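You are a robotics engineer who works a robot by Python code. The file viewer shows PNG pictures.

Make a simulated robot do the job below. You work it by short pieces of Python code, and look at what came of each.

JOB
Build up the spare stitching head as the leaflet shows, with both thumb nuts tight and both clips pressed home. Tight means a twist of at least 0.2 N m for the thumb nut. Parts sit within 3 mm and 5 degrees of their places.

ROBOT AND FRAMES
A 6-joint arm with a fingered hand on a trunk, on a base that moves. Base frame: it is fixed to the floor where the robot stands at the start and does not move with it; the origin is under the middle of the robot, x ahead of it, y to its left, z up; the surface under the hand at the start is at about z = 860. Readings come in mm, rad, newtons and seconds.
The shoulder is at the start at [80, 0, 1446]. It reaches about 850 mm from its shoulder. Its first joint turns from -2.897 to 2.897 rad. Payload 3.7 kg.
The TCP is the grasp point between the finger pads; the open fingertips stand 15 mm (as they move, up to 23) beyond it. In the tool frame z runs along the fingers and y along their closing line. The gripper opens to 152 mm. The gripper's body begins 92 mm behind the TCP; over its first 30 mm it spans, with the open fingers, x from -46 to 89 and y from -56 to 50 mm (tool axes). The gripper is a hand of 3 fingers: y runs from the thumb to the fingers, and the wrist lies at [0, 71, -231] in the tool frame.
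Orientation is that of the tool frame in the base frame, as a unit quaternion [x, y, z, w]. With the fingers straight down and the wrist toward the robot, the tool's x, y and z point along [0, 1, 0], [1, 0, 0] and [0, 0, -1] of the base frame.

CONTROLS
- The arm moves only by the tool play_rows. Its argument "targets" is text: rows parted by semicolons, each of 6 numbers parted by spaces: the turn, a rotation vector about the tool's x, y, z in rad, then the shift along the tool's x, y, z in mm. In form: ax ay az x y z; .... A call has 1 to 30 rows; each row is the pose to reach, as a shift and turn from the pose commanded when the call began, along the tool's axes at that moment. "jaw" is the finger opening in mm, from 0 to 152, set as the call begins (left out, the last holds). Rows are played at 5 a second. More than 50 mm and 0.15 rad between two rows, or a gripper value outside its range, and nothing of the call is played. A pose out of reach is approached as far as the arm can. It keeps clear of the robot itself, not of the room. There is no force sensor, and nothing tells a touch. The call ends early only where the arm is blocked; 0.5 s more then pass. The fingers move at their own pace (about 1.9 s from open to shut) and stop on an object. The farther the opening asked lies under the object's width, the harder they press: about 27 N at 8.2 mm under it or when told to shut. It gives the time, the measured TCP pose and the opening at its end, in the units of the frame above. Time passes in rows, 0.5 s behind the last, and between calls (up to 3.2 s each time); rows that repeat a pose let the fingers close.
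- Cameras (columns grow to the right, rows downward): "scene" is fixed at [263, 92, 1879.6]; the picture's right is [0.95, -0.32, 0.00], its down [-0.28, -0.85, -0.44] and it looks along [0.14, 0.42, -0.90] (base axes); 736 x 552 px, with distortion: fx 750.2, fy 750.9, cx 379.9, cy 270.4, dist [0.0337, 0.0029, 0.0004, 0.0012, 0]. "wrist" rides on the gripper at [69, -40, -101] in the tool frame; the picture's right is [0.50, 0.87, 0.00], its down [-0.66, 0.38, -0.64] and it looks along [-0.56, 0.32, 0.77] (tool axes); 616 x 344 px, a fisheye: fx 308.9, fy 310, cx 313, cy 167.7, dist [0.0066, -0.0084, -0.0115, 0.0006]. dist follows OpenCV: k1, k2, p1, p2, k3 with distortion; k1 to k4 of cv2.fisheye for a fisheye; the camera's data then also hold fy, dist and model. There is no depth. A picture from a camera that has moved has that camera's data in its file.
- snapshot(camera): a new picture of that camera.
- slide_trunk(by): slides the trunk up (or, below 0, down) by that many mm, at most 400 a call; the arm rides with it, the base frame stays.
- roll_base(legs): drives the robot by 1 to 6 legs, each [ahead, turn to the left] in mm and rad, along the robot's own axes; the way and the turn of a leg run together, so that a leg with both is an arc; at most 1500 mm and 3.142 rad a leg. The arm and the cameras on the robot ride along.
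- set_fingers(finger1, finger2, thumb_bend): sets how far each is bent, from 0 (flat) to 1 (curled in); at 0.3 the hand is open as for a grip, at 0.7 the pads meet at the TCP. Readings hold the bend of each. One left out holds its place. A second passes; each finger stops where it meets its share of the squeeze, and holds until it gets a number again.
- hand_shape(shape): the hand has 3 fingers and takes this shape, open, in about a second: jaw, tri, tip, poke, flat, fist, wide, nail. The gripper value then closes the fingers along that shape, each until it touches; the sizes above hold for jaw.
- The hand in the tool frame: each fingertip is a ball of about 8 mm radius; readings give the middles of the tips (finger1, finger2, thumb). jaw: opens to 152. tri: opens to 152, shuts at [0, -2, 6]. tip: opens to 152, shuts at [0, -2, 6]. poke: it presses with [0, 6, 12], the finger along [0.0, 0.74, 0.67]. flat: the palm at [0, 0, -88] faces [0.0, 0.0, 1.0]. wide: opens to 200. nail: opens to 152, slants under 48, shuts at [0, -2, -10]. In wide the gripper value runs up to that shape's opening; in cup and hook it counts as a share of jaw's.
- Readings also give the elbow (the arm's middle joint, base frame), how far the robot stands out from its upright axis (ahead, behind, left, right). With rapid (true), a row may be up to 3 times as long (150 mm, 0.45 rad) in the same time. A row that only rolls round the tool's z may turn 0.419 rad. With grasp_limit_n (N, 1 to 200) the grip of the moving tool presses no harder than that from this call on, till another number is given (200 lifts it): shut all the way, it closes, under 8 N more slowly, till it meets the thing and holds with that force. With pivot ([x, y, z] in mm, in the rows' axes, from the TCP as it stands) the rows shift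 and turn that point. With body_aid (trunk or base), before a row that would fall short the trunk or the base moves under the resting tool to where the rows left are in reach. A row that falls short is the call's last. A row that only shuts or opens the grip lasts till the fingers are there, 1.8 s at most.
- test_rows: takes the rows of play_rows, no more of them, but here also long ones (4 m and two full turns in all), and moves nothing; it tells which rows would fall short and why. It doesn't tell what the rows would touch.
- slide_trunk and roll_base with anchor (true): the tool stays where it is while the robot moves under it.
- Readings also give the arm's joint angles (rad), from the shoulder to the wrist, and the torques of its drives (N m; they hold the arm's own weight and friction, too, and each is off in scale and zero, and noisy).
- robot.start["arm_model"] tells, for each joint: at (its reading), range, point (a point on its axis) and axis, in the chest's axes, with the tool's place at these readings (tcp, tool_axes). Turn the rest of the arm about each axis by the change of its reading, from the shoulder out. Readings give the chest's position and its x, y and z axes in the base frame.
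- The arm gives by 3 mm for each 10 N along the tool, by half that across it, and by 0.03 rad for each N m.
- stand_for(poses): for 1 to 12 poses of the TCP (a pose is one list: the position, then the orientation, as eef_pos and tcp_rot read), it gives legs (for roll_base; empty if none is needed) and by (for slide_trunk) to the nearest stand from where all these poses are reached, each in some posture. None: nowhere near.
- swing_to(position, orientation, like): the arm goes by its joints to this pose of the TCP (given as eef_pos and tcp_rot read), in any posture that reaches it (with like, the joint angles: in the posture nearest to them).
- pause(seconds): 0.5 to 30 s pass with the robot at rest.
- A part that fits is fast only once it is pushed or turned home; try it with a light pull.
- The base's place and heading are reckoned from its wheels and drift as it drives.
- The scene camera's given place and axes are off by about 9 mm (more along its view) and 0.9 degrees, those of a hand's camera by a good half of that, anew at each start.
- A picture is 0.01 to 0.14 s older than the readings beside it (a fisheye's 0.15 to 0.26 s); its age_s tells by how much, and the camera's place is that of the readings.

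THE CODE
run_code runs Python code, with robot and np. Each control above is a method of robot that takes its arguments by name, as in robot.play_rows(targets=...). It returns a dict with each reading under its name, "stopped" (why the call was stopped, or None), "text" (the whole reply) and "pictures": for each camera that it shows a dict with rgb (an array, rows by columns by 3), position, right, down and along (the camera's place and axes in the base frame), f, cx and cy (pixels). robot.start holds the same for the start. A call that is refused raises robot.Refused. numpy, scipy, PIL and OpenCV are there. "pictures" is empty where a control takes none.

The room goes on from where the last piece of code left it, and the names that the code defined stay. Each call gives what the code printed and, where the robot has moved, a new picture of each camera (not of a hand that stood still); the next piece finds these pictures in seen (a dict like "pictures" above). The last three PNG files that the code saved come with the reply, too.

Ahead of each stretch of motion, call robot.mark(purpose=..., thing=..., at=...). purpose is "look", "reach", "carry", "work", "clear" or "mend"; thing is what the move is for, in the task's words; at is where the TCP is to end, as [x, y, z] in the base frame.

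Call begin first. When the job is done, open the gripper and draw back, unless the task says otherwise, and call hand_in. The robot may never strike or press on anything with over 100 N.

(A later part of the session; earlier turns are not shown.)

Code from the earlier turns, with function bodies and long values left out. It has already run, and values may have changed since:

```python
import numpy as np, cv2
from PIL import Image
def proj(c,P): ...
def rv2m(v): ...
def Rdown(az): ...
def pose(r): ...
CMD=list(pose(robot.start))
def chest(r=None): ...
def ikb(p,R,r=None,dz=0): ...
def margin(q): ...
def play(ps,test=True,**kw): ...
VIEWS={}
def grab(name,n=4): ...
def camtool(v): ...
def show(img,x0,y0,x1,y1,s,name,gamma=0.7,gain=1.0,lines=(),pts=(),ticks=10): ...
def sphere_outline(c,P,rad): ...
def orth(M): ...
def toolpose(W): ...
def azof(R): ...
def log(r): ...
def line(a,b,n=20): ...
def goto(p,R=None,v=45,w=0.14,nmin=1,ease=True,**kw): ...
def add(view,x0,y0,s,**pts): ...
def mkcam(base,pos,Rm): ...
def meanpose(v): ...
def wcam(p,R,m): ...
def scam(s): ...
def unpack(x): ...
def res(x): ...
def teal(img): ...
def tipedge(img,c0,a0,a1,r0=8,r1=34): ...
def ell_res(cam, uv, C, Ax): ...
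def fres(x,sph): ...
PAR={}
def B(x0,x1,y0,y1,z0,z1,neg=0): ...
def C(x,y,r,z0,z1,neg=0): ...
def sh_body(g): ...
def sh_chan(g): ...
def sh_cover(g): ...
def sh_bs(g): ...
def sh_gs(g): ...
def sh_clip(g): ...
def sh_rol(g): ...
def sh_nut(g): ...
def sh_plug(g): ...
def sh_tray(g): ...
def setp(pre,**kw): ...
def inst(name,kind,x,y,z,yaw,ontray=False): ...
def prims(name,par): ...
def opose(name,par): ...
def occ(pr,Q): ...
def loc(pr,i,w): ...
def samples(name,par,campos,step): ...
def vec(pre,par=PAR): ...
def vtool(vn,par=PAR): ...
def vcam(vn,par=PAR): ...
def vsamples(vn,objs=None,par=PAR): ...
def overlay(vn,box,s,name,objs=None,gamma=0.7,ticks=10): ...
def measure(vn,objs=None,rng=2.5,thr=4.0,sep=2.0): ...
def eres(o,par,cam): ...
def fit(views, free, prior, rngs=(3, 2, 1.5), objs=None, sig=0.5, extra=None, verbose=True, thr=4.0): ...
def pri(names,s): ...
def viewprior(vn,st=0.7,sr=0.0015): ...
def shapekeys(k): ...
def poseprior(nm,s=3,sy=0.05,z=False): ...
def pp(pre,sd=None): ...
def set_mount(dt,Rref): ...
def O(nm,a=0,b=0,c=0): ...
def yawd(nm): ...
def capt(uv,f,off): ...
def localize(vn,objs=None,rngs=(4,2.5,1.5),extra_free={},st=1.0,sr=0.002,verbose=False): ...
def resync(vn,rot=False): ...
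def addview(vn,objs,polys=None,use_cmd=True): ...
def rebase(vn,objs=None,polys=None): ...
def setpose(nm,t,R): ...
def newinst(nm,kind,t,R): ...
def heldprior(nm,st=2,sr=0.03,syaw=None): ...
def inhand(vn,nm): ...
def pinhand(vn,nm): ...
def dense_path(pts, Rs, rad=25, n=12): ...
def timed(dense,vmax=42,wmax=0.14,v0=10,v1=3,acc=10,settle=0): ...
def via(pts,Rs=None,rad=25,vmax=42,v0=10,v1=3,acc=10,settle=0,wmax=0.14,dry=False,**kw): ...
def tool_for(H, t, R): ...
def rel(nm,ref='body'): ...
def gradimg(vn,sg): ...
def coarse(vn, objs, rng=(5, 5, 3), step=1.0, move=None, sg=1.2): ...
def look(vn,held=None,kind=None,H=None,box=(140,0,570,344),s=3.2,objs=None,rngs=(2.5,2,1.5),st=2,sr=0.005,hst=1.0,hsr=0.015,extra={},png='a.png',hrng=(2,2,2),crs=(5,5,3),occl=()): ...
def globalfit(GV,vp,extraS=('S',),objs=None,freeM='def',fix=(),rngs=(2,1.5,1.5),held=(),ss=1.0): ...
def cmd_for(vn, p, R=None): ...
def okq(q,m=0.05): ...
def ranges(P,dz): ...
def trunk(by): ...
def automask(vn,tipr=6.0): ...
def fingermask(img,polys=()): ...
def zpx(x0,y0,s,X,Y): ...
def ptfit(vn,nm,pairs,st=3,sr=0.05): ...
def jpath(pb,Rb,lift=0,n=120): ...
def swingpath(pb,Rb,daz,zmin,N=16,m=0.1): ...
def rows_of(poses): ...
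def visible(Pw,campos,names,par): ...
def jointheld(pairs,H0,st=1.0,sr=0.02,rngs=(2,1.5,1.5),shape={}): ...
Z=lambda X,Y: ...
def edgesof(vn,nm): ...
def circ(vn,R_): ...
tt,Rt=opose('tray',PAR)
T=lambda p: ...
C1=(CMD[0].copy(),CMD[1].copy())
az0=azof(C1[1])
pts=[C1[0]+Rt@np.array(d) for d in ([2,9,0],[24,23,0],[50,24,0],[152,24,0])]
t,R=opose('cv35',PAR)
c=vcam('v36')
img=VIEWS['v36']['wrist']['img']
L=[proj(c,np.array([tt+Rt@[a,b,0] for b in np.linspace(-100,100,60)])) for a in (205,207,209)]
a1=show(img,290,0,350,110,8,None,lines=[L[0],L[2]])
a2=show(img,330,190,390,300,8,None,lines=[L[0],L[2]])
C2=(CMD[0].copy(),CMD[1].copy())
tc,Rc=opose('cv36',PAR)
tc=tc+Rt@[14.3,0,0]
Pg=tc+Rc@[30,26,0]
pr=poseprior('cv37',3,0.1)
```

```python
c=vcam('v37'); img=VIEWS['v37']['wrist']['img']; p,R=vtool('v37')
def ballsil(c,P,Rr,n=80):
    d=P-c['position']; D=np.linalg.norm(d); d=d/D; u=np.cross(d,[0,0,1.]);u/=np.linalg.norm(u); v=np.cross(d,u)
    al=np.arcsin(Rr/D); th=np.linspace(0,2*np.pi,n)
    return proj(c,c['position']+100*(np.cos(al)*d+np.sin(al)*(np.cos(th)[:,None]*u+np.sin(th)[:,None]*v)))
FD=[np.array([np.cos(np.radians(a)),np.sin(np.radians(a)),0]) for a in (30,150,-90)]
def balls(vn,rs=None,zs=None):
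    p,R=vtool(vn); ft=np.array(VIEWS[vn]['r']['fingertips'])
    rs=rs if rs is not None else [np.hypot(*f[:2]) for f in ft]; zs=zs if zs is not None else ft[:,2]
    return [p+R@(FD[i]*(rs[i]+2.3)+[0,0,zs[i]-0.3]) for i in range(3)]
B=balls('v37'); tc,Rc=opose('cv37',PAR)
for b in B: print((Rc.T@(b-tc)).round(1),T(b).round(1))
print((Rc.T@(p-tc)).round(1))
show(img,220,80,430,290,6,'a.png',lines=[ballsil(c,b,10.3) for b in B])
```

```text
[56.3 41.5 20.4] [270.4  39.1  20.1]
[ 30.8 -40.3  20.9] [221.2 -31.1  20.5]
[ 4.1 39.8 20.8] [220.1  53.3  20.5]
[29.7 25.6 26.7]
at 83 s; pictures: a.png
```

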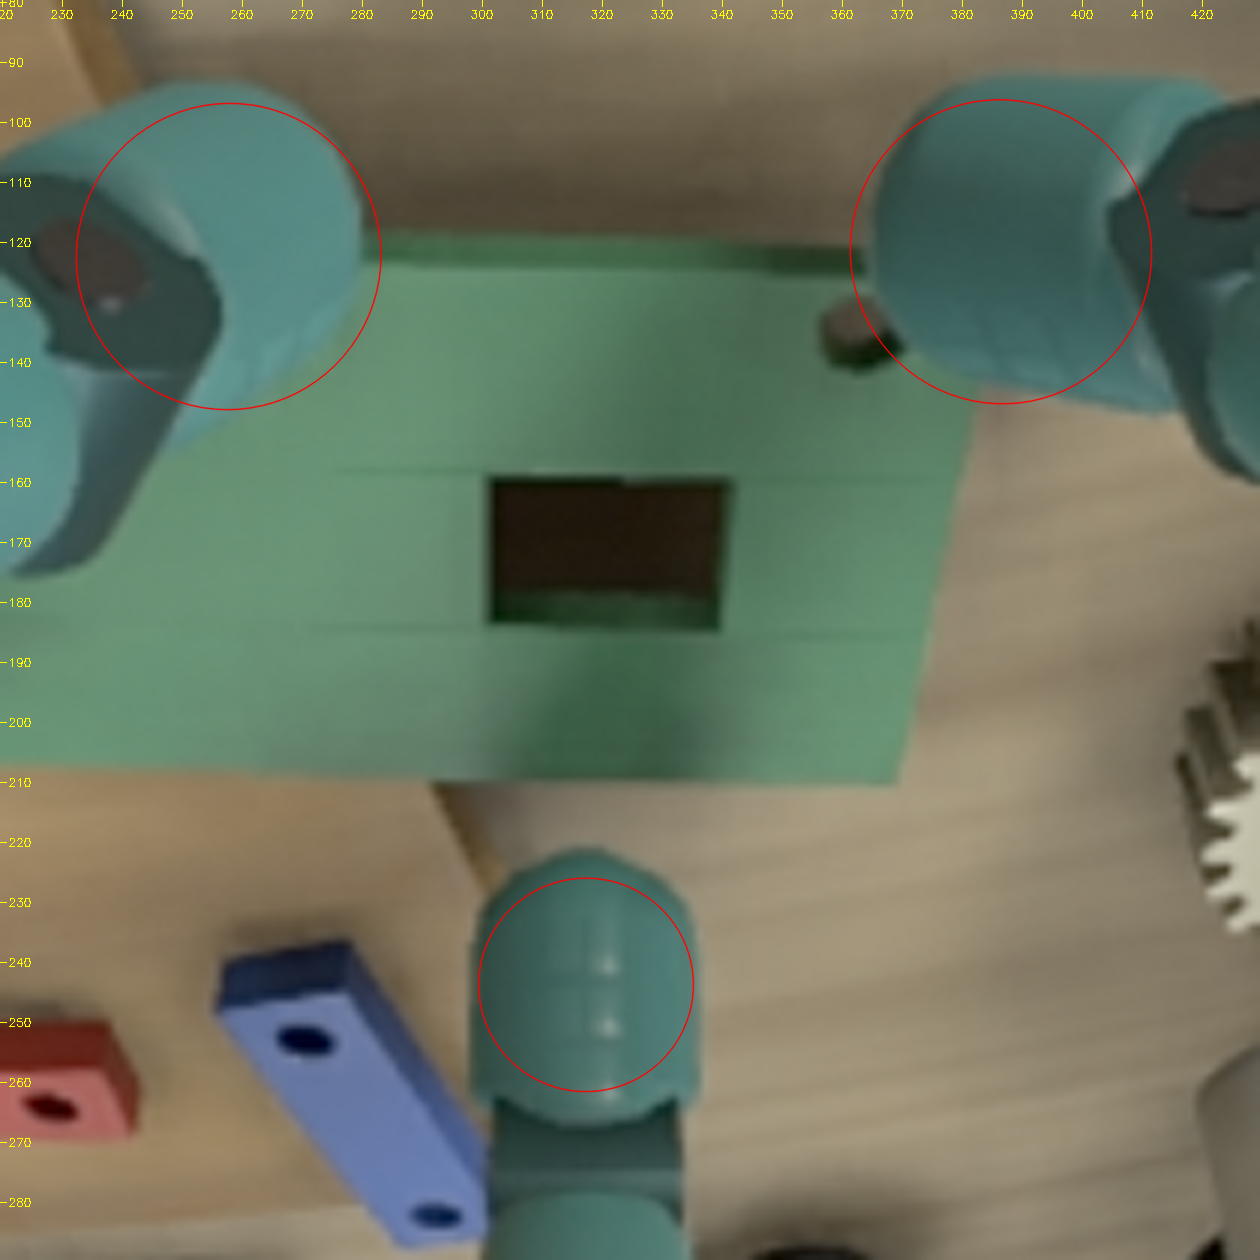

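```python
r=log(robot.set_fingers(finger2=0.375))
P1=CMD[0]+Rc@[-0.3,1.8,0]; P2=P1.copy(); P2[2]=876.0
Rg=Rdown(azof(CMD[1])-0.8)
r=via([P1-[0,0,5],P2],[Rg,Rg],rad=3,vmax=7,v0=4,v1=1.5,acc=3,settle=1)
grab('v38')
newinst('cv38','cover',tc,Rc)
look('v38',png=None,occl=['cv38'])
pr=poseprior('cv38',2,0.05); pr.update(pri(['@cv38.rx','@cv38.ry'],0.05)); fit(['v38'],list(pr),pr,rngs=(4,3,2,1.5),objs=['cv38'],verbose=False)
rel('cv38','tray')
overlay('v38',(60,0,560,344),2.6,'a.png',ticks=20)
tc,Rc=opose('cv38',PAR)
for b in balls('v38'): print((Rc.T@(b-tc)).round(1),T(b).round(1))
```

```text
t 83.9 stop None cam-tcp [600.7  289.41 895.68] az -113.69 err [-0.21  1.02 -0.82] rot [-0.0009 -0.0041  0.0045] read [600.4, 289.0, 895.6] 
 gap 33.0 bend [0.6, 0.37, 0.6] tips [[24.8, 14.4, 6.6], [-60.6, 35.1, 5.4], [-0.5, -27.0, 6.3]] 
 q [0.628, 0.635, 0.0, 0.817, 0.623, -1.073, 2.014] tq [-0.2, 17.59, -0.33, 2.87, 0.41, 0.48, -0.19] chest z 1446.5
t 85.3 stop None cam-tcp [603.94 289.95 876.29] az -114.71 err [1.26 1.09 0.29] rot [-0.0026 -0.0029  0.0007] read [602.5, 288.9, 876.8] 
 gap 33.0 bend [0.6, 0.37, 0.6] tips [[24.8, 14.4, 6.6], [-60.6, 35.1, 5.4], [-0.5, -27.0, 6.3]] 
 q [0.627, 0.682, 0.0, 0.644, 0.663, -0.963, 1.943] tq [-0.08, 18.17, -0.32, 2.65, 0.41, 0.44, -0.21] chest z 1446.5
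Traceback (most recent call last):
  File "code25", line 127, in vsamples
    I,Wv,T,K,cc=samples(nm,par,cam['position'],step); Pw=loc(prims(nm,par),I,Wv)@R.T+t
                ~~~~~~~^^^^^^^^^^^^^^^^^^^^^^^^^^^^^
  File "code25", line 64, in samples
    pr=prims(name,par); t,R=opose(name,par); cl=R.T@(campos-t); I=[];Wv=[];T=[];S=[];K=[]; k=0
  File "code25", line 45, in prims
    k=INST[name][0]; return np.array(SHP[k](lambda s:par[k+'.'+s]),float)
                                     ~~~~~~^^^^^^^^^^^^^^^^^^^^^^^
  File "code25", line 7, in sh_body
    return [B(g('aL'),g('aR'),-g('hw'),g('hw'),-g('h'),0),B(-g('pl'),g('pl'),-g('pw'),g('pw'),-g('pd'),0,1),B(-g('nh'),g('nh'),-g('hw'),g('hw'),-g('pd'),0,1),
            ~^^^^^^^^^^^^^^^^^^^^^^^^^^^^^^^^^^^^^^^^^^^^
TypeError: 'list' object is not callable
at 85 s; pictures: scene, wrist
```

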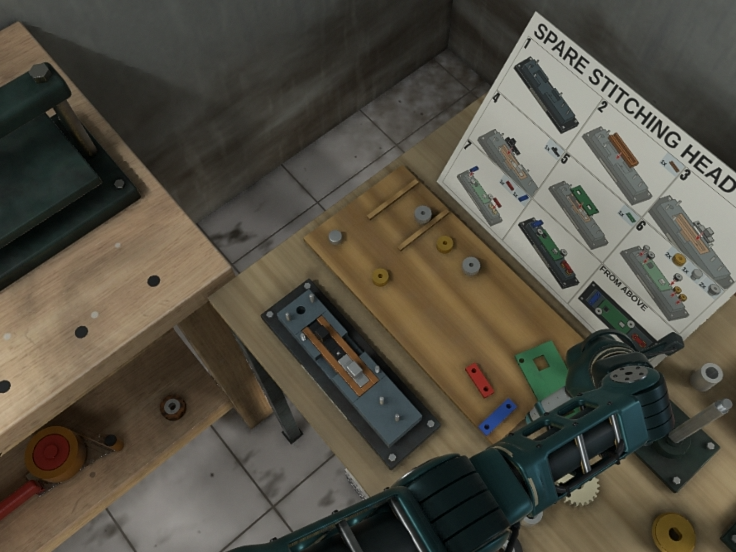

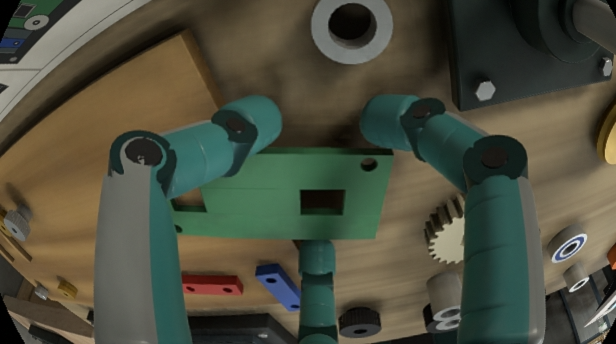

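```python
import linecache
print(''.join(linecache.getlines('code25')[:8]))
src=''.join(linecache.getlines('code25'))
import re,ast
defs={}
for i in range(1,80):
    s_=''.join(linecache.getlines('code%d'%i))
    if not s_: continue
    try: tr=ast.parse(s_)
    except: continue
    for n in tr.body:
        if isinstance(n,ast.FunctionDef): defs[n.name]=i
        if isinstance(n,ast.Assign) and isinstance(n.value,ast.Lambda):
            for t_ in n.targets:
                if isinstance(t_,ast.Name): defs[t_.id]=i
print({k:v for k,v in defs.items() if not callable(globals().get(k))})
print(sorted(defs))
```

```text
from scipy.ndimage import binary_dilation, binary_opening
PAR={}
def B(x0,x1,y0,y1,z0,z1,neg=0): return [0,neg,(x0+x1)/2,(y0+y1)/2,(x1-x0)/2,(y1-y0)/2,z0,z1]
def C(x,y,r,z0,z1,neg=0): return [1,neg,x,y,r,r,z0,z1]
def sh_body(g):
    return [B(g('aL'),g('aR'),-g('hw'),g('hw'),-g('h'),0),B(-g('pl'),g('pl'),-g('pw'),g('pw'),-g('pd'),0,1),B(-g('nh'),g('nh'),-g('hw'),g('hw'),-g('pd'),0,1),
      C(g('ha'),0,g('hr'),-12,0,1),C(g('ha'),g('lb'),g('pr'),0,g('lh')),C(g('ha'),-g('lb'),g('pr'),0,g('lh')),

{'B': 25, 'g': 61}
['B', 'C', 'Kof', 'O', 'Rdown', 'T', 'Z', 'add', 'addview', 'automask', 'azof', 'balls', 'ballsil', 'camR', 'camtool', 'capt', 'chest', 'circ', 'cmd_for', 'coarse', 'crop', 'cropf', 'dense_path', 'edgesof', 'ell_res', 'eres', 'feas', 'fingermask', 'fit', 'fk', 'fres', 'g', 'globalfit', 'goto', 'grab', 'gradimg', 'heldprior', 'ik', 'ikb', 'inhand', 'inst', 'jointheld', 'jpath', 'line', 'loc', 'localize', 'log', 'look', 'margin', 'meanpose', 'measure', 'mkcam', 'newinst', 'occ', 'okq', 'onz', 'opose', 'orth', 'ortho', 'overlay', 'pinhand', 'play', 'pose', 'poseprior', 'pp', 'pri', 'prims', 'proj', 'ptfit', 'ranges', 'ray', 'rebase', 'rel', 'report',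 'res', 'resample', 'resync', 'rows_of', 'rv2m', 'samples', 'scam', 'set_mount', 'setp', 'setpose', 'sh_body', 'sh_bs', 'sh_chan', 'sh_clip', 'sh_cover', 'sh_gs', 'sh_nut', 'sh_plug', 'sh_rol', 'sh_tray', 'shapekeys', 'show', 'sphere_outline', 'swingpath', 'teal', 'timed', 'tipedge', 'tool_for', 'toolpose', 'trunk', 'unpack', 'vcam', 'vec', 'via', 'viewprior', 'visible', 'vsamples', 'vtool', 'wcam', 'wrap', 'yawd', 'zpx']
at 85 s; pictures: none, as the robot has not moved
```

```python
def B(x0,x1,y0,y1,z0,z1,neg=0): return [0,neg,(x0+x1)/2,(y0+y1)/2,(x1-x0)/2,(y1-y0)/2,z0,z1]
look('v38',png=None,occl=['cv38'])
pr=poseprior('cv38',2,0.05); pr.update(pri(['@cv38.rx','@cv38.ry'],0.05)); fit(['v38'],list(pr),pr,rngs=(4,3,2,1.5),objs=['cv38'],verbose=False)
rel('cv38','tray')
overlay('v38',(60,0,560,344),2.6,'a.png',ticks=20)
tc,Rc=opose('cv38',PAR)
for b in balls('v38'): print((Rc.T@(b-tc)).round(1),T(b).round(1))
show(VIEWS['v38']['wrist']['img'],220,80,430,290,6,'b.png',lines=[ballsil(vcam('v38'),b,10.3) for b in balls('v38')])
```

```text
v38 tcp [604.29 287.78 875.29] az -114.64 seen-cmd [ 1.6154 -1.0828 -0.7082 -0.0004 -0.0003  0.0018] coarse [ 1. -1. -1.]
cv38 in tray [204.16  16.8   -0.33] deg [ -0.31   0.34 -18.  ]
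[56.3 43.6  1.4] [271.2  40.9   0.5]
[ 29.9 -44.4   1.9] [219.  -34.6   1.7]
[ 4.1 42.5  1.4] [221.2  56.    0.8]
at 85 s; pictures: a.png, b.png
```

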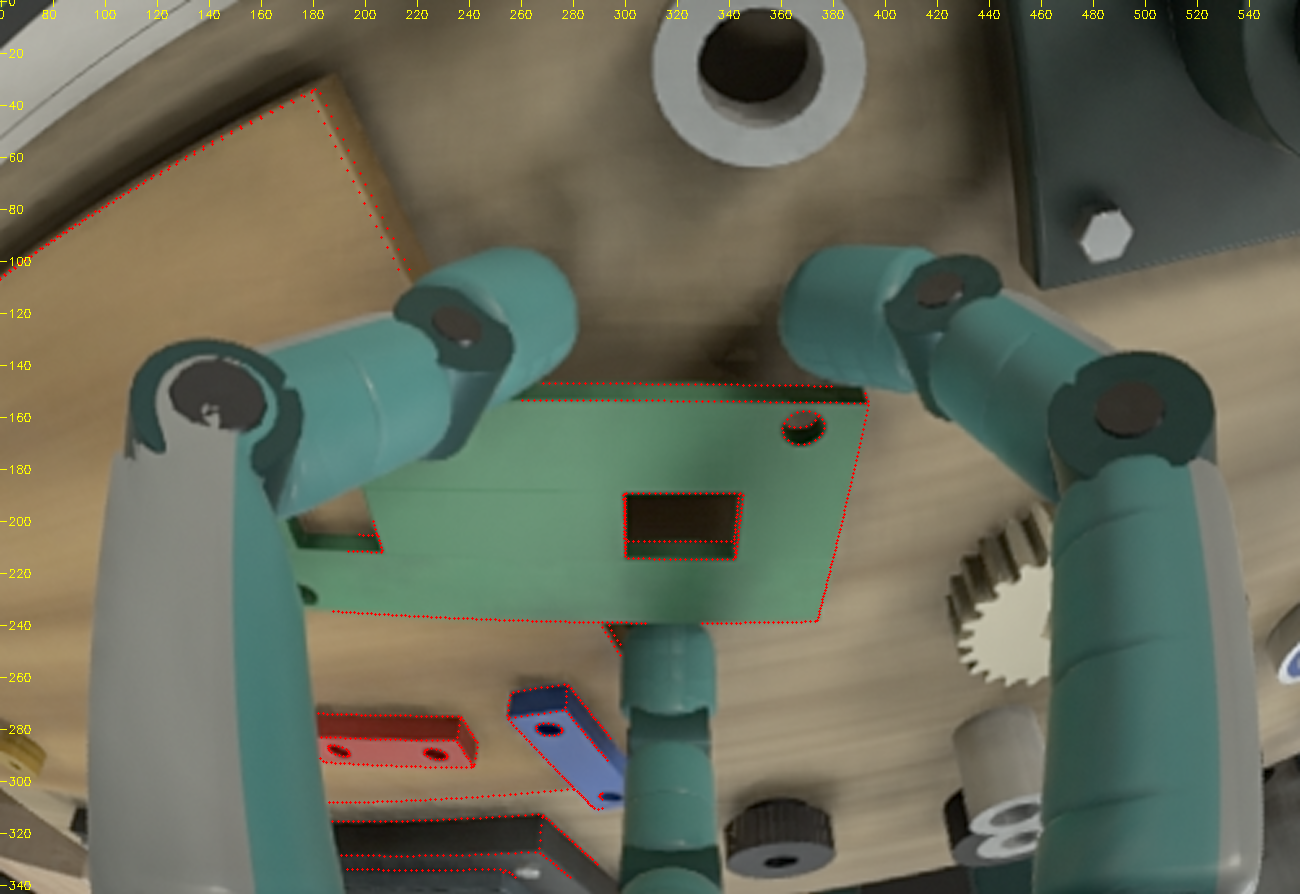

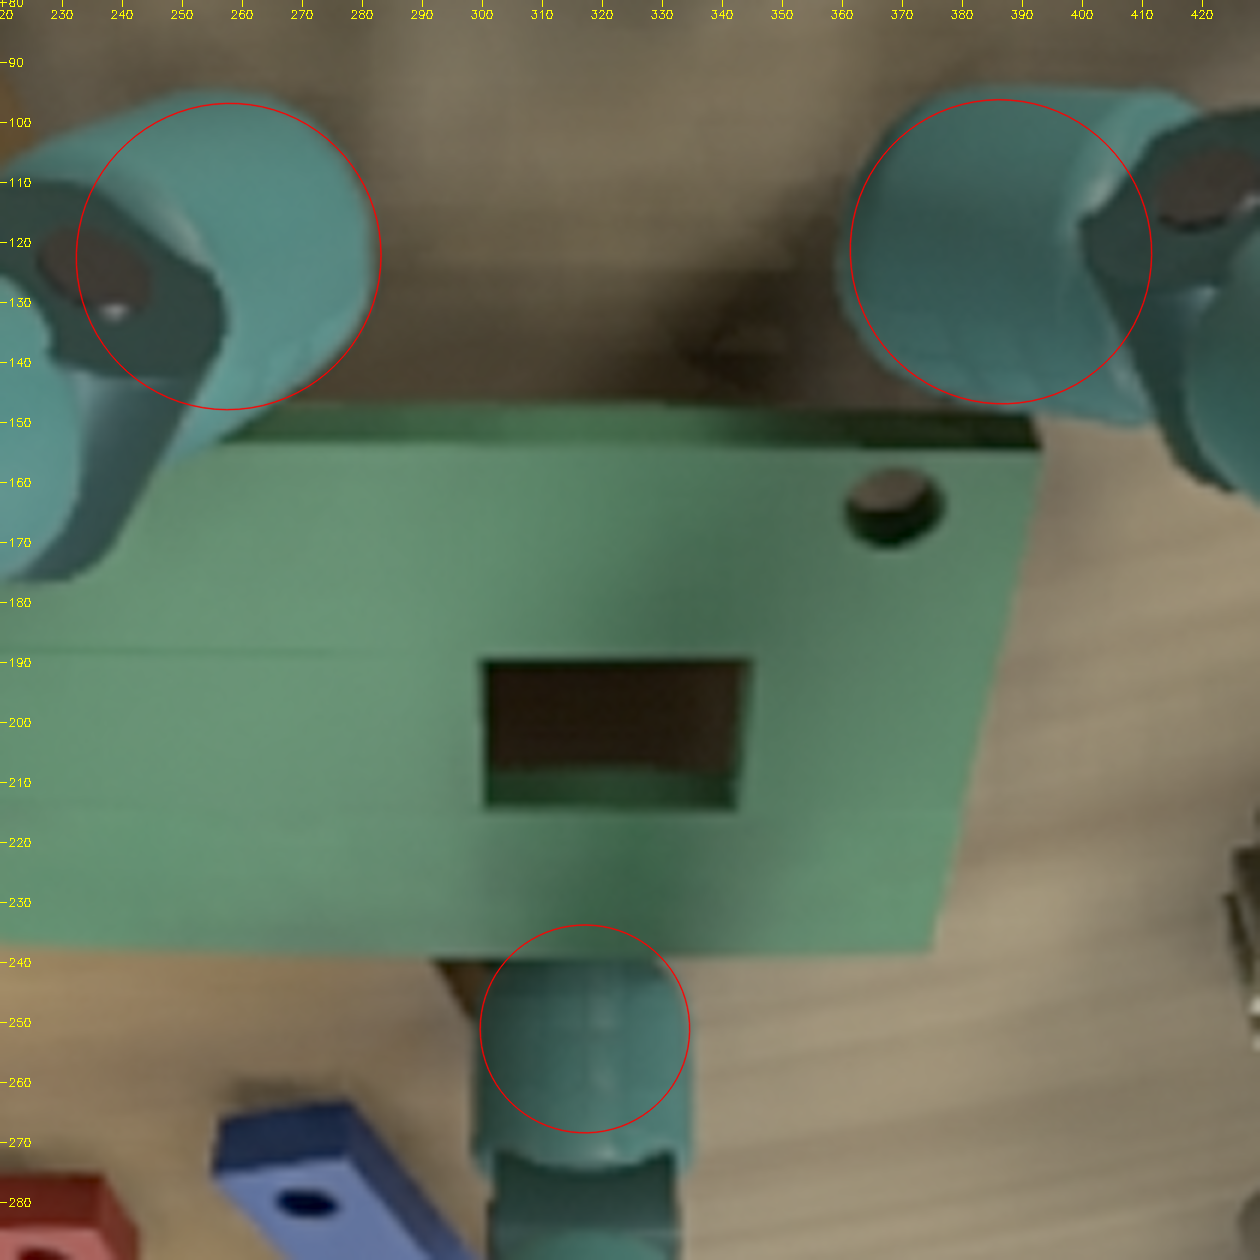

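```python
r=play([(CMD[0]+Rc@[0,-2.2,0],CMD[1])],grasp_limit_n=22)
r=log(robot.set_fingers(finger2=0.7))
grab('v39')
newinst('cv39','cover',tc,Rc)
look('v39',png=None,occl=['cv39'])
pr=poseprior('cv39',2,0.05,z=True); pr.update(pri(['@cv39.rx','@cv39.ry'],0.05)); fit(['v39'],list(pr),pr,rngs=(6,4,3,2,1.5),objs=['cv39'],verbose=False)
rel('cv39','tray')
overlay('v39',(60,0,560,344),2.6,'a.png',ticks=20)
tc,Rc=opose('cv39',PAR)
for b in balls('v39'): print((Rc.T@(b-tc)).round(1),T(b).round(1))
H=pinhand('v39','cv39')
```

```text
t 86.1 stop None cam-tcp [600.98 289.37 877.05] az -114.60 err [0.5  0.7  1.04] rot [-0.001  -0.0032  0.0025] read [601.9, 289.1, 877.2] 
 gap 33.0 bend [0.6, 0.37, 0.6] tips [[24.8, 14.4, 6.6], [-60.6, 35.1, 5.4], [-0.5, -27.0, 6.3]] 
 q [0.627, 0.665, 0.0, 0.681, 0.656, -0.979, 1.958] tq [-0.31, 17.28, -0.47, 2.83, 0.31, 0.35, -0.12] chest z 1446.5
t 87.3 stop None cam-tcp [601.25 289.74 879.57] az -114.59 err [0.77 1.08 3.55] rot [-0.0011  0.007   0.0028] read [602.6, 289.5, 878.9] 
 gap 33.0 bend [0.6, 0.43, 0.6] tips [[24.8, 14.4, 6.6], [-50.2, 28.6, 10.9], [0.2, -28.2, 6.0]] 
 q [0.628, 0.675, 0.0, 0.67, 0.654, -0.988, 1.963] tq [-0.06, 16.01, -0.38, 1.32, 0.15, 0.67, -0.46] chest z 1447.2
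v39 tcp [601.88 287.55 877.99] az -114.54 seen-cmd [ 1.3995 -1.1149  1.9781  0.0004  0.0065  0.0035] coarse [ 1. -1.  3.]
cv39 in tray [203.5   17.14   0.05] deg [  3.54  -1.15 -15.39]
[58.9 38.5 -0.1] [270.4  38.6   3.1]
[ 29.1 -36.    1.2] [222.  -25.3  -0.7]
[ 5.7 40.4  1. ] [219.6  54.5   3.7]
cv39 in hand [-37.06 -13.82   9.64] rot deg [ 3.3   2.7  57.77]
at 87 s; pictures: scene, wrist, a.png
```

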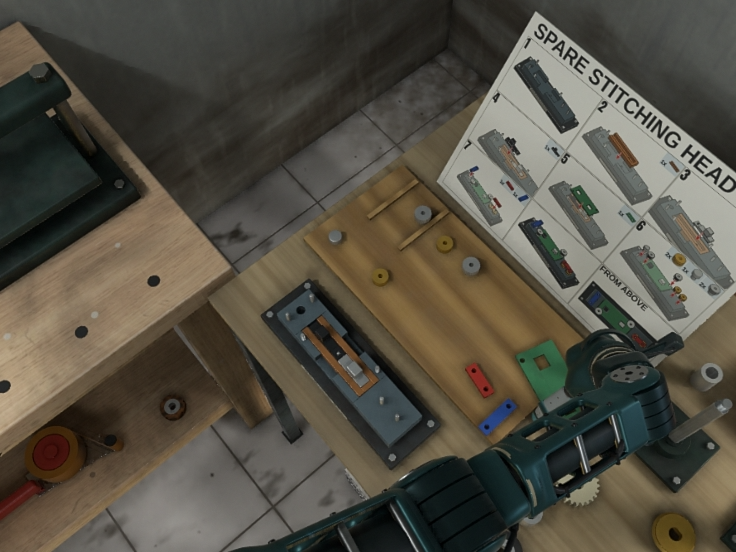

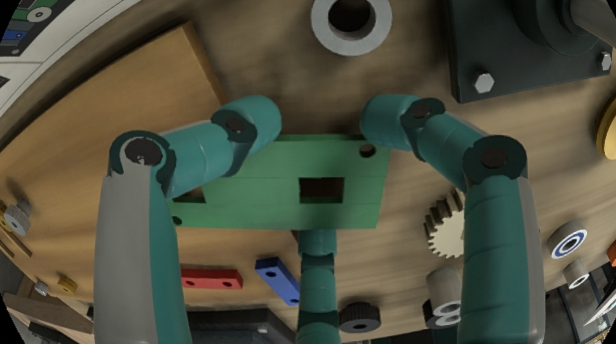

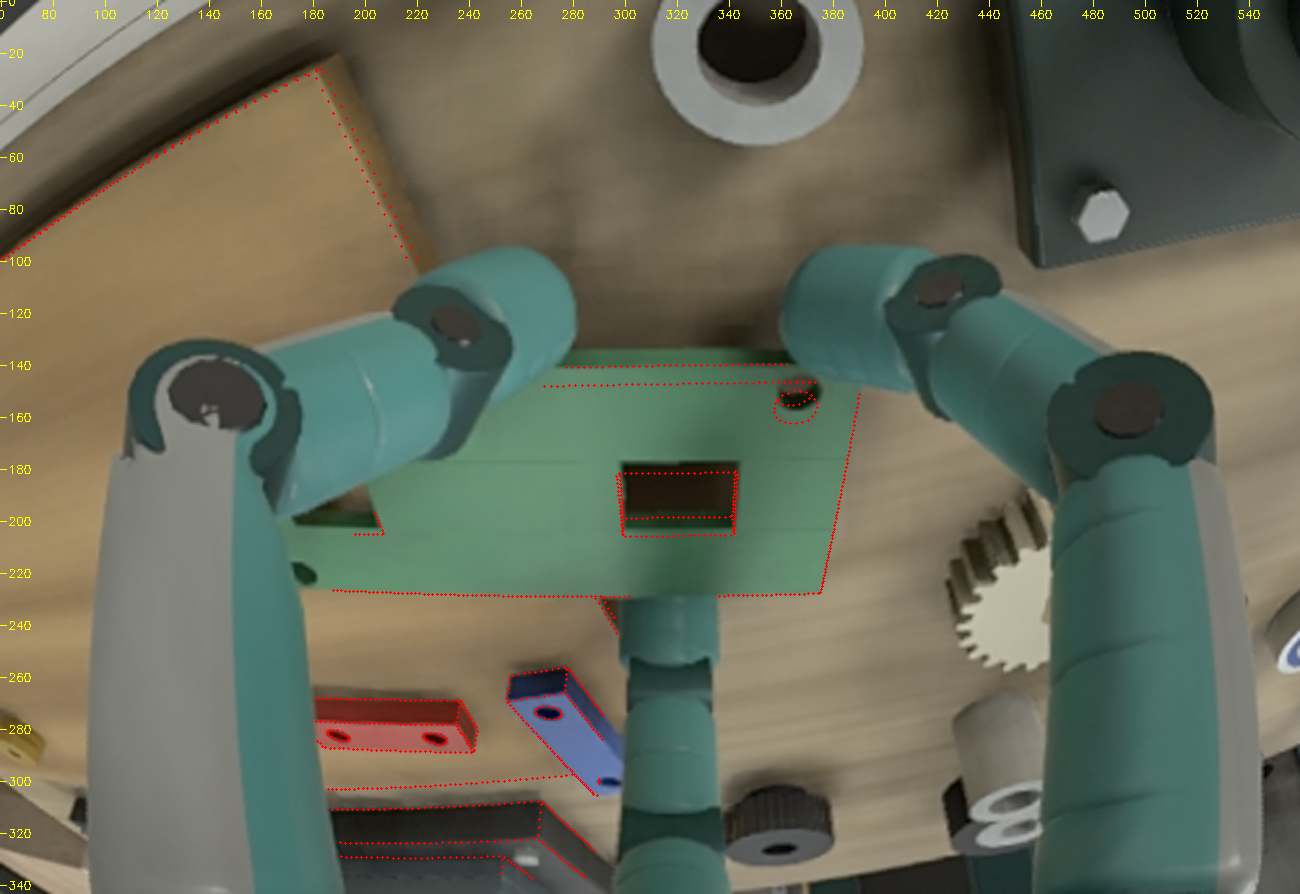

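```python
t38,R38=opose('cv38',PAR)
setpose('cv39',t38+R38@[0,2.0,0],R38)
coarse('v39',['cv39'],(3,3,1),0.5,'cv39')
pr=poseprior('cv39',2,0.05,z=True); pr.update(pri(['@cv39.rx','@cv39.ry'],0.05)); sd=fit(['v39'],list(pr),pr,rngs=(2.5,2,1.5),objs=['cv39'],verbose=False); print(sd)
rel('cv39','tray'); rel('cv39','cv38')
overlay('v39',(140,80,440,300),4.4,'a.png',ticks=20)
tc,Rc=opose('cv39',PAR)
for b in balls('v39'): print((Rc.T@(b-tc)).round(1),T(b).round(1))
H=pinhand('v39','cv39')
a1=show(VIEWS['v38']['wrist']['img'],280,210,360,344,7,None); a2=show(VIEWS['v39']['wrist']['img'],280,210,360,344,7,None,lines=[ballsil(vcam('v39'),balls('v39')[1],10.3)])
Image.fromarray(np.hstack([a1,a2])).save('b.png')
```

```text
{'@cv39.x': np.float64(0.19996728130610106), '@cv39.y': np.float64(0.08639123373889225), '@cv39.yaw': np.float64(0.0024003418383997653), '@cv39.z': np.float64(0.21857470532513903), '@cv39.rx': np.float64(0.002823690171379989), '@cv39.ry': np.float64(0.002345720463920839)}
cv39 in tray [204.34  18.83  -0.31] deg [ -0.14   0.29 -16.53]
cv39 in cv38 [-0.45  1.99  0.03] deg [ 0.17 -0.03  1.47]
[57.7 37.7  3.8] [270.4  38.6   3.1]
[ 29.5 -37.3  -0.4] [222.  -25.3  -0.7]
[ 4.5 38.5  4.2] [219.6  54.5   3.7]
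cv39 in hand [-35.29 -14.5    9.99] rot deg [ 0.27 -0.08 58.93]
at 87 s; pictures: a.png, b.png
```

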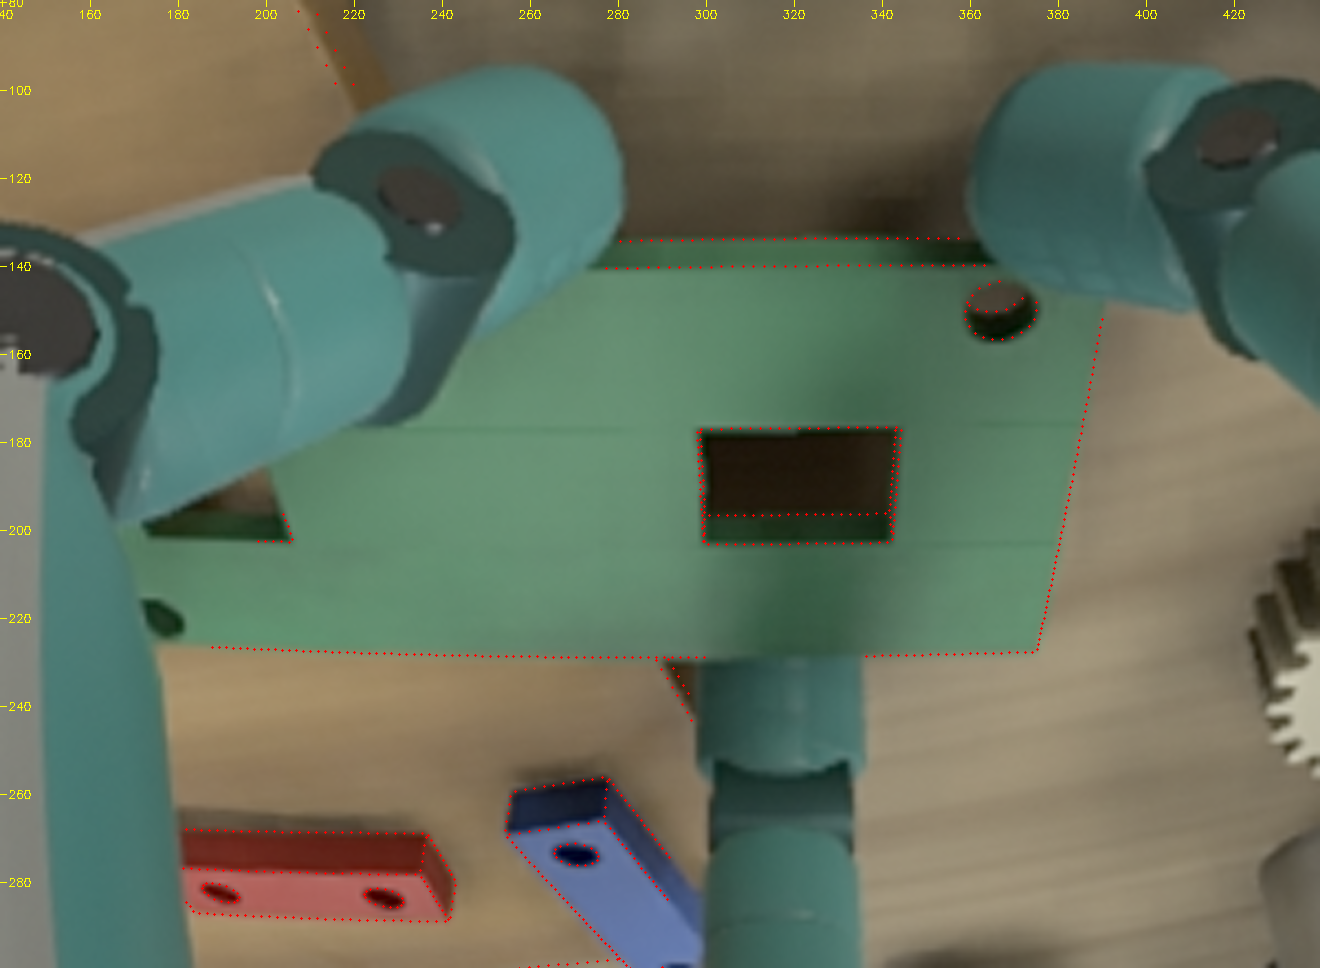

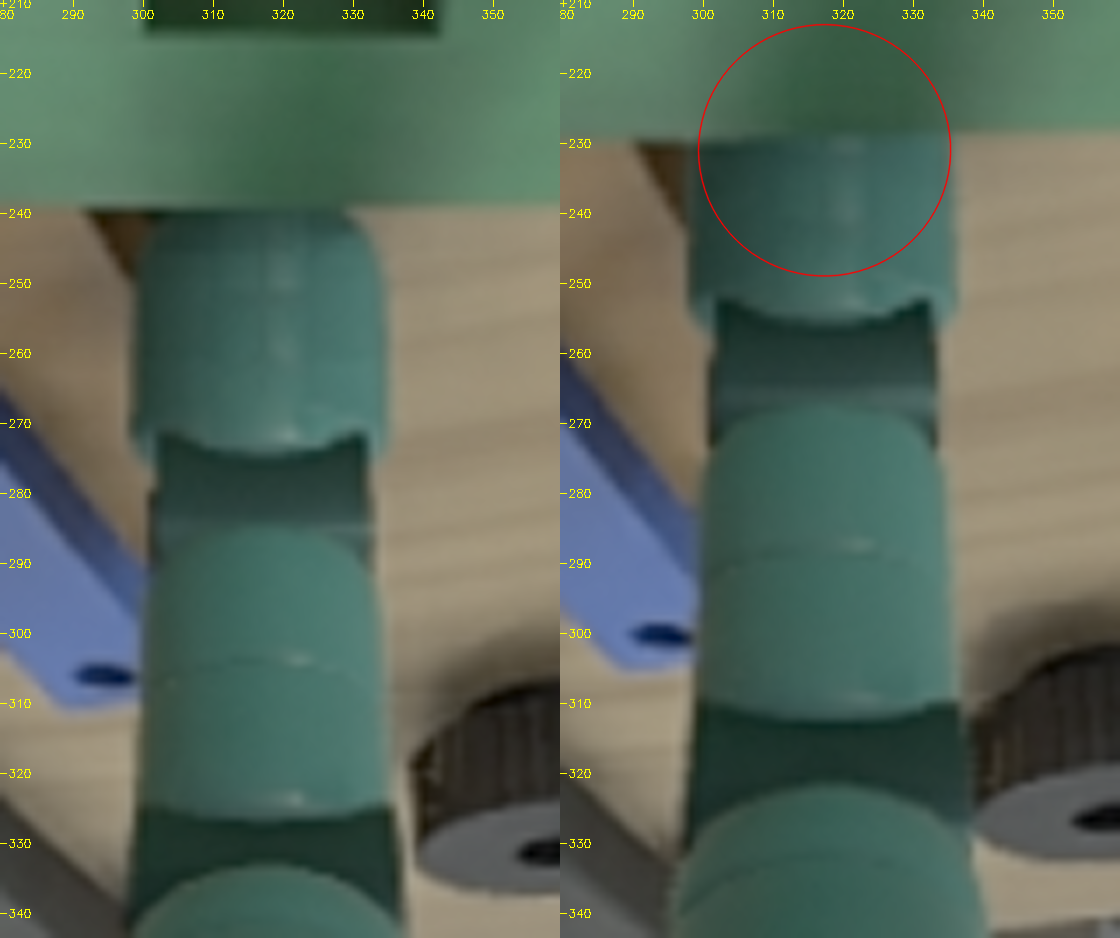

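```python
H39=H
tb,Rb=opose('body',PAR)
Pp,Rp=tool_for(H,tb,Rb); print(Pp,azof(Rp))
robot.mark(purpose='carry',thing='cover',at=list(Pp.round(0)))
r=via([CMD[0]+[0,0,18]],vmax=7,v0=3,v1=4,acc=3)
grab('v40')
H=look('v40',held='cv40',kind='cover',H=H39,box=(100,60,500,320),s=3.3,hst=2,hsr=0.06,hrng=(3,3,3),rngs=(3,2,1.5))
rel('cv40','tray')
tc,Rc=opose('cv40',PAR)
for b in balls('v40'): print((Rc.T@(b-tc)).round(1))
```

```text
[338.22097468 421.2346893  906.68492991] -98.0549297213357
t 88.6 stop None cam-tcp [602.19 289.86 894.61] az -114.58 err [1.71 1.2  0.6 ] rot [ 0.0002 -0.0023  0.0029] read [601.4, 289.0, 895.0] 
 gap 31.5 bend [0.61, 0.43, 0.61] tips [[22.1, 12.9, 6.5], [-50.1, 29.1, 11.5], [-0.3, -27.4, 7.0]] 
 q [0.628, 0.634, 0.0, 0.812, 0.62, -1.058, 2.026] tq [0.23, 18.24, -0.42, 3.26, 0.4, 0.56, -0.2] chest z 1448.2
v40 tcp [602.7  287.88 892.94] az -114.60 seen-cmd [ 2.2142 -0.7884 -1.0713  0.0009 -0.0022  0.0026] coarse [ 1. -1. -1.]
cv40 in hand [-33.36 -16.3    9.86] rot deg [-2.36 -1.1  59.81]
cv40 in tray [204.59  22.46  14.56] deg [ -2.36   0.19 -17.47]
[55.1 34.3  4.9]
[ 30.7 -39.5  -3.2]
[ 5.2 35.4  4.7]
at 89 s; pictures: scene, wrist, a.png
```

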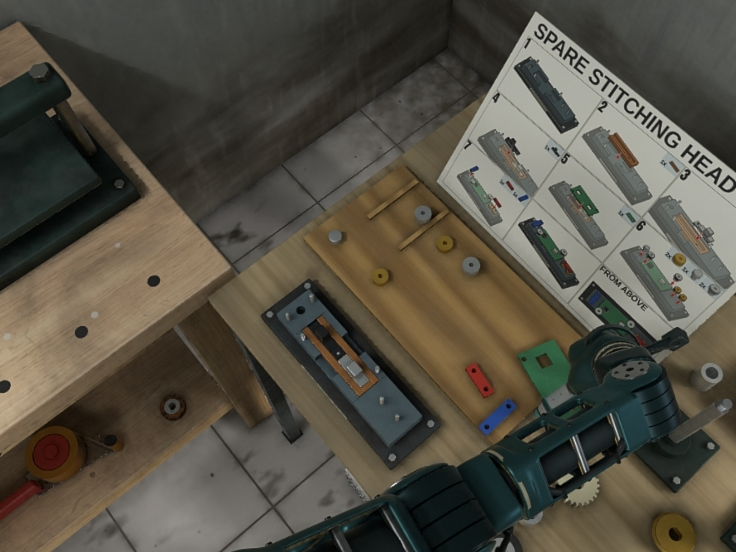

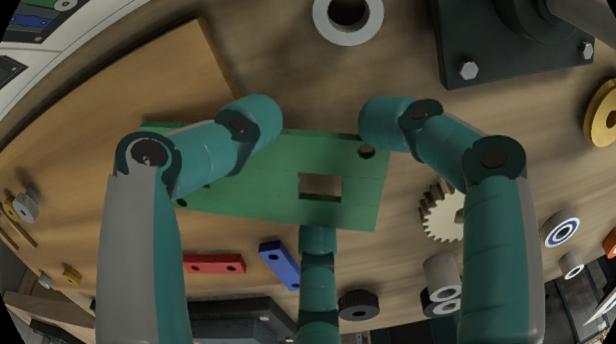

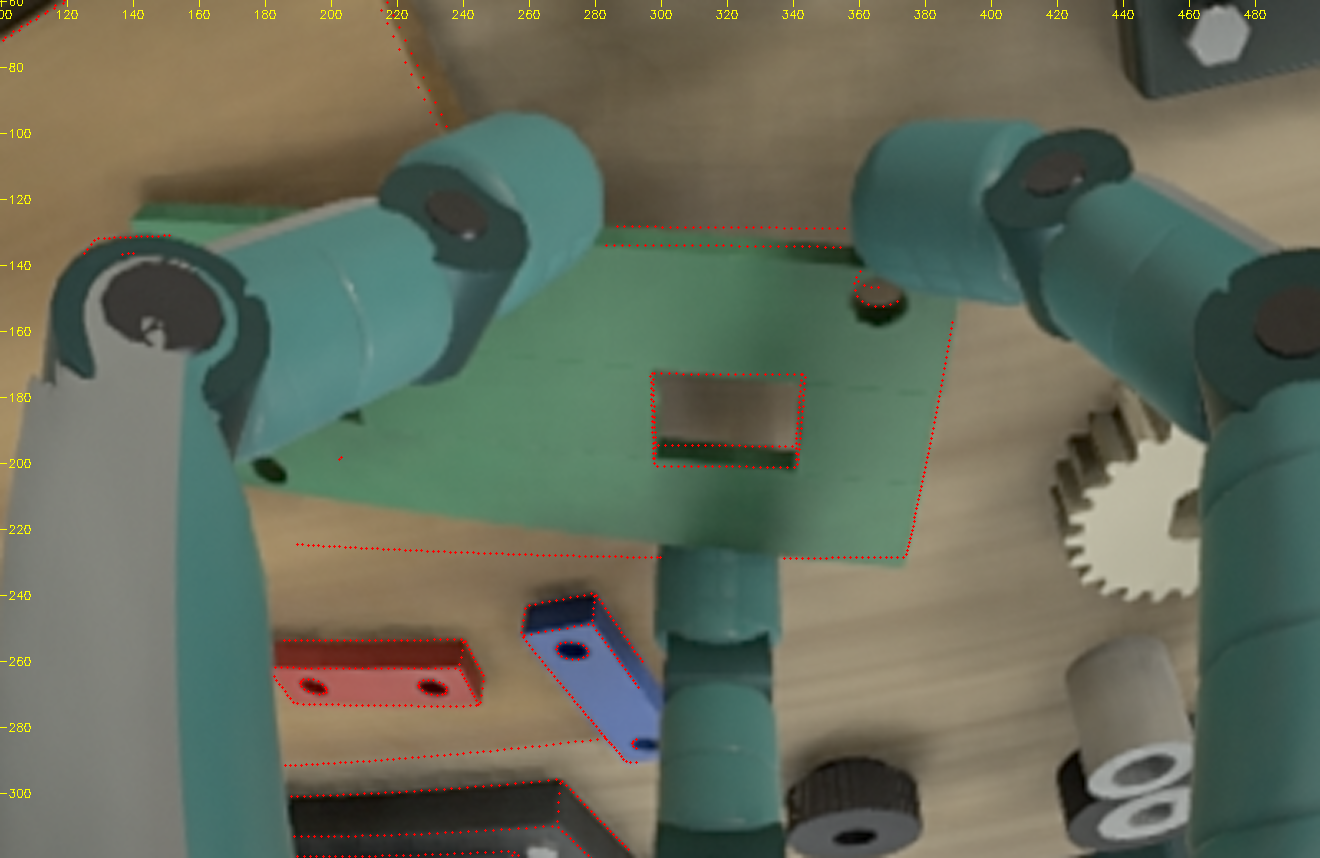

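```python
t39,R39=opose('cv39',PAR)
piv=t39+R39@[-61.2,0,0]; Rr=rv2m(R39@[0,-np.radians(9),0])
setpose('cv40',piv+Rr@(t39-piv)+R39@[0,1,0],Rr@R39)
coarse('v40',['cv40'],(3,3,2),0.5,'cv40')
pr=poseprior('cv40',2,0.05,z=True); pr.update(pri(['@cv40.rx','@cv40.ry'],0.05)); sd=fit(['v40'],list(pr),pr,rngs=(4,3,2.5,2,1.5),objs=['cv40'],verbose=False)
rel('cv40','tray'); rel('cv40','cv39')
overlay('v40',(120,80,440,300),4.2,'a.png',ticks=20)
tc,Rc=opose('cv40',PAR)
for b in balls('v40'): print((Rc.T@(b-tc)).round(1),T(b).round(1))
H=pinhand('v40','cv40')
for s_ in ([-61.2,29.1,0],[-61.2,-29.1,0],[61.2,29.1,0],[61.2,-29.1,0]): print(T(O('cv40',*s_)).round(1))
W=robot.snapshot(camera='wrist'); print(W['text'])
show(W['pictures']['wrist']['rgb'],120,80,440,300,4.2,'b.png',ticks=20)
```

```text
cv40 in tray [204.69  20.18   8.19] deg [ -1.23  -7.77 -17.26]
cv40 in cv39 [-0.09  1.36  8.5 ] deg [ 0.09 -8.1  -0.77]
[55.3 36.5  2.6] [267.5  38.8  18.3]
[ 30.2 -37.5   0.8] [222.  -24.5  13.1]
[ 5.8 37.7  8.9] [220.2  54.8  17.8]
cv40 in hand [-34.83 -14.54  16.23] rot deg [-4.26  7.06 59.52]
[155.4  66.   -0.2]
[138.2  10.4  -0.1]
[271.2  30.   16.5]
[253.9 -25.6  16.6]
taken
at 89 s; pictures: a.png, b.png
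```

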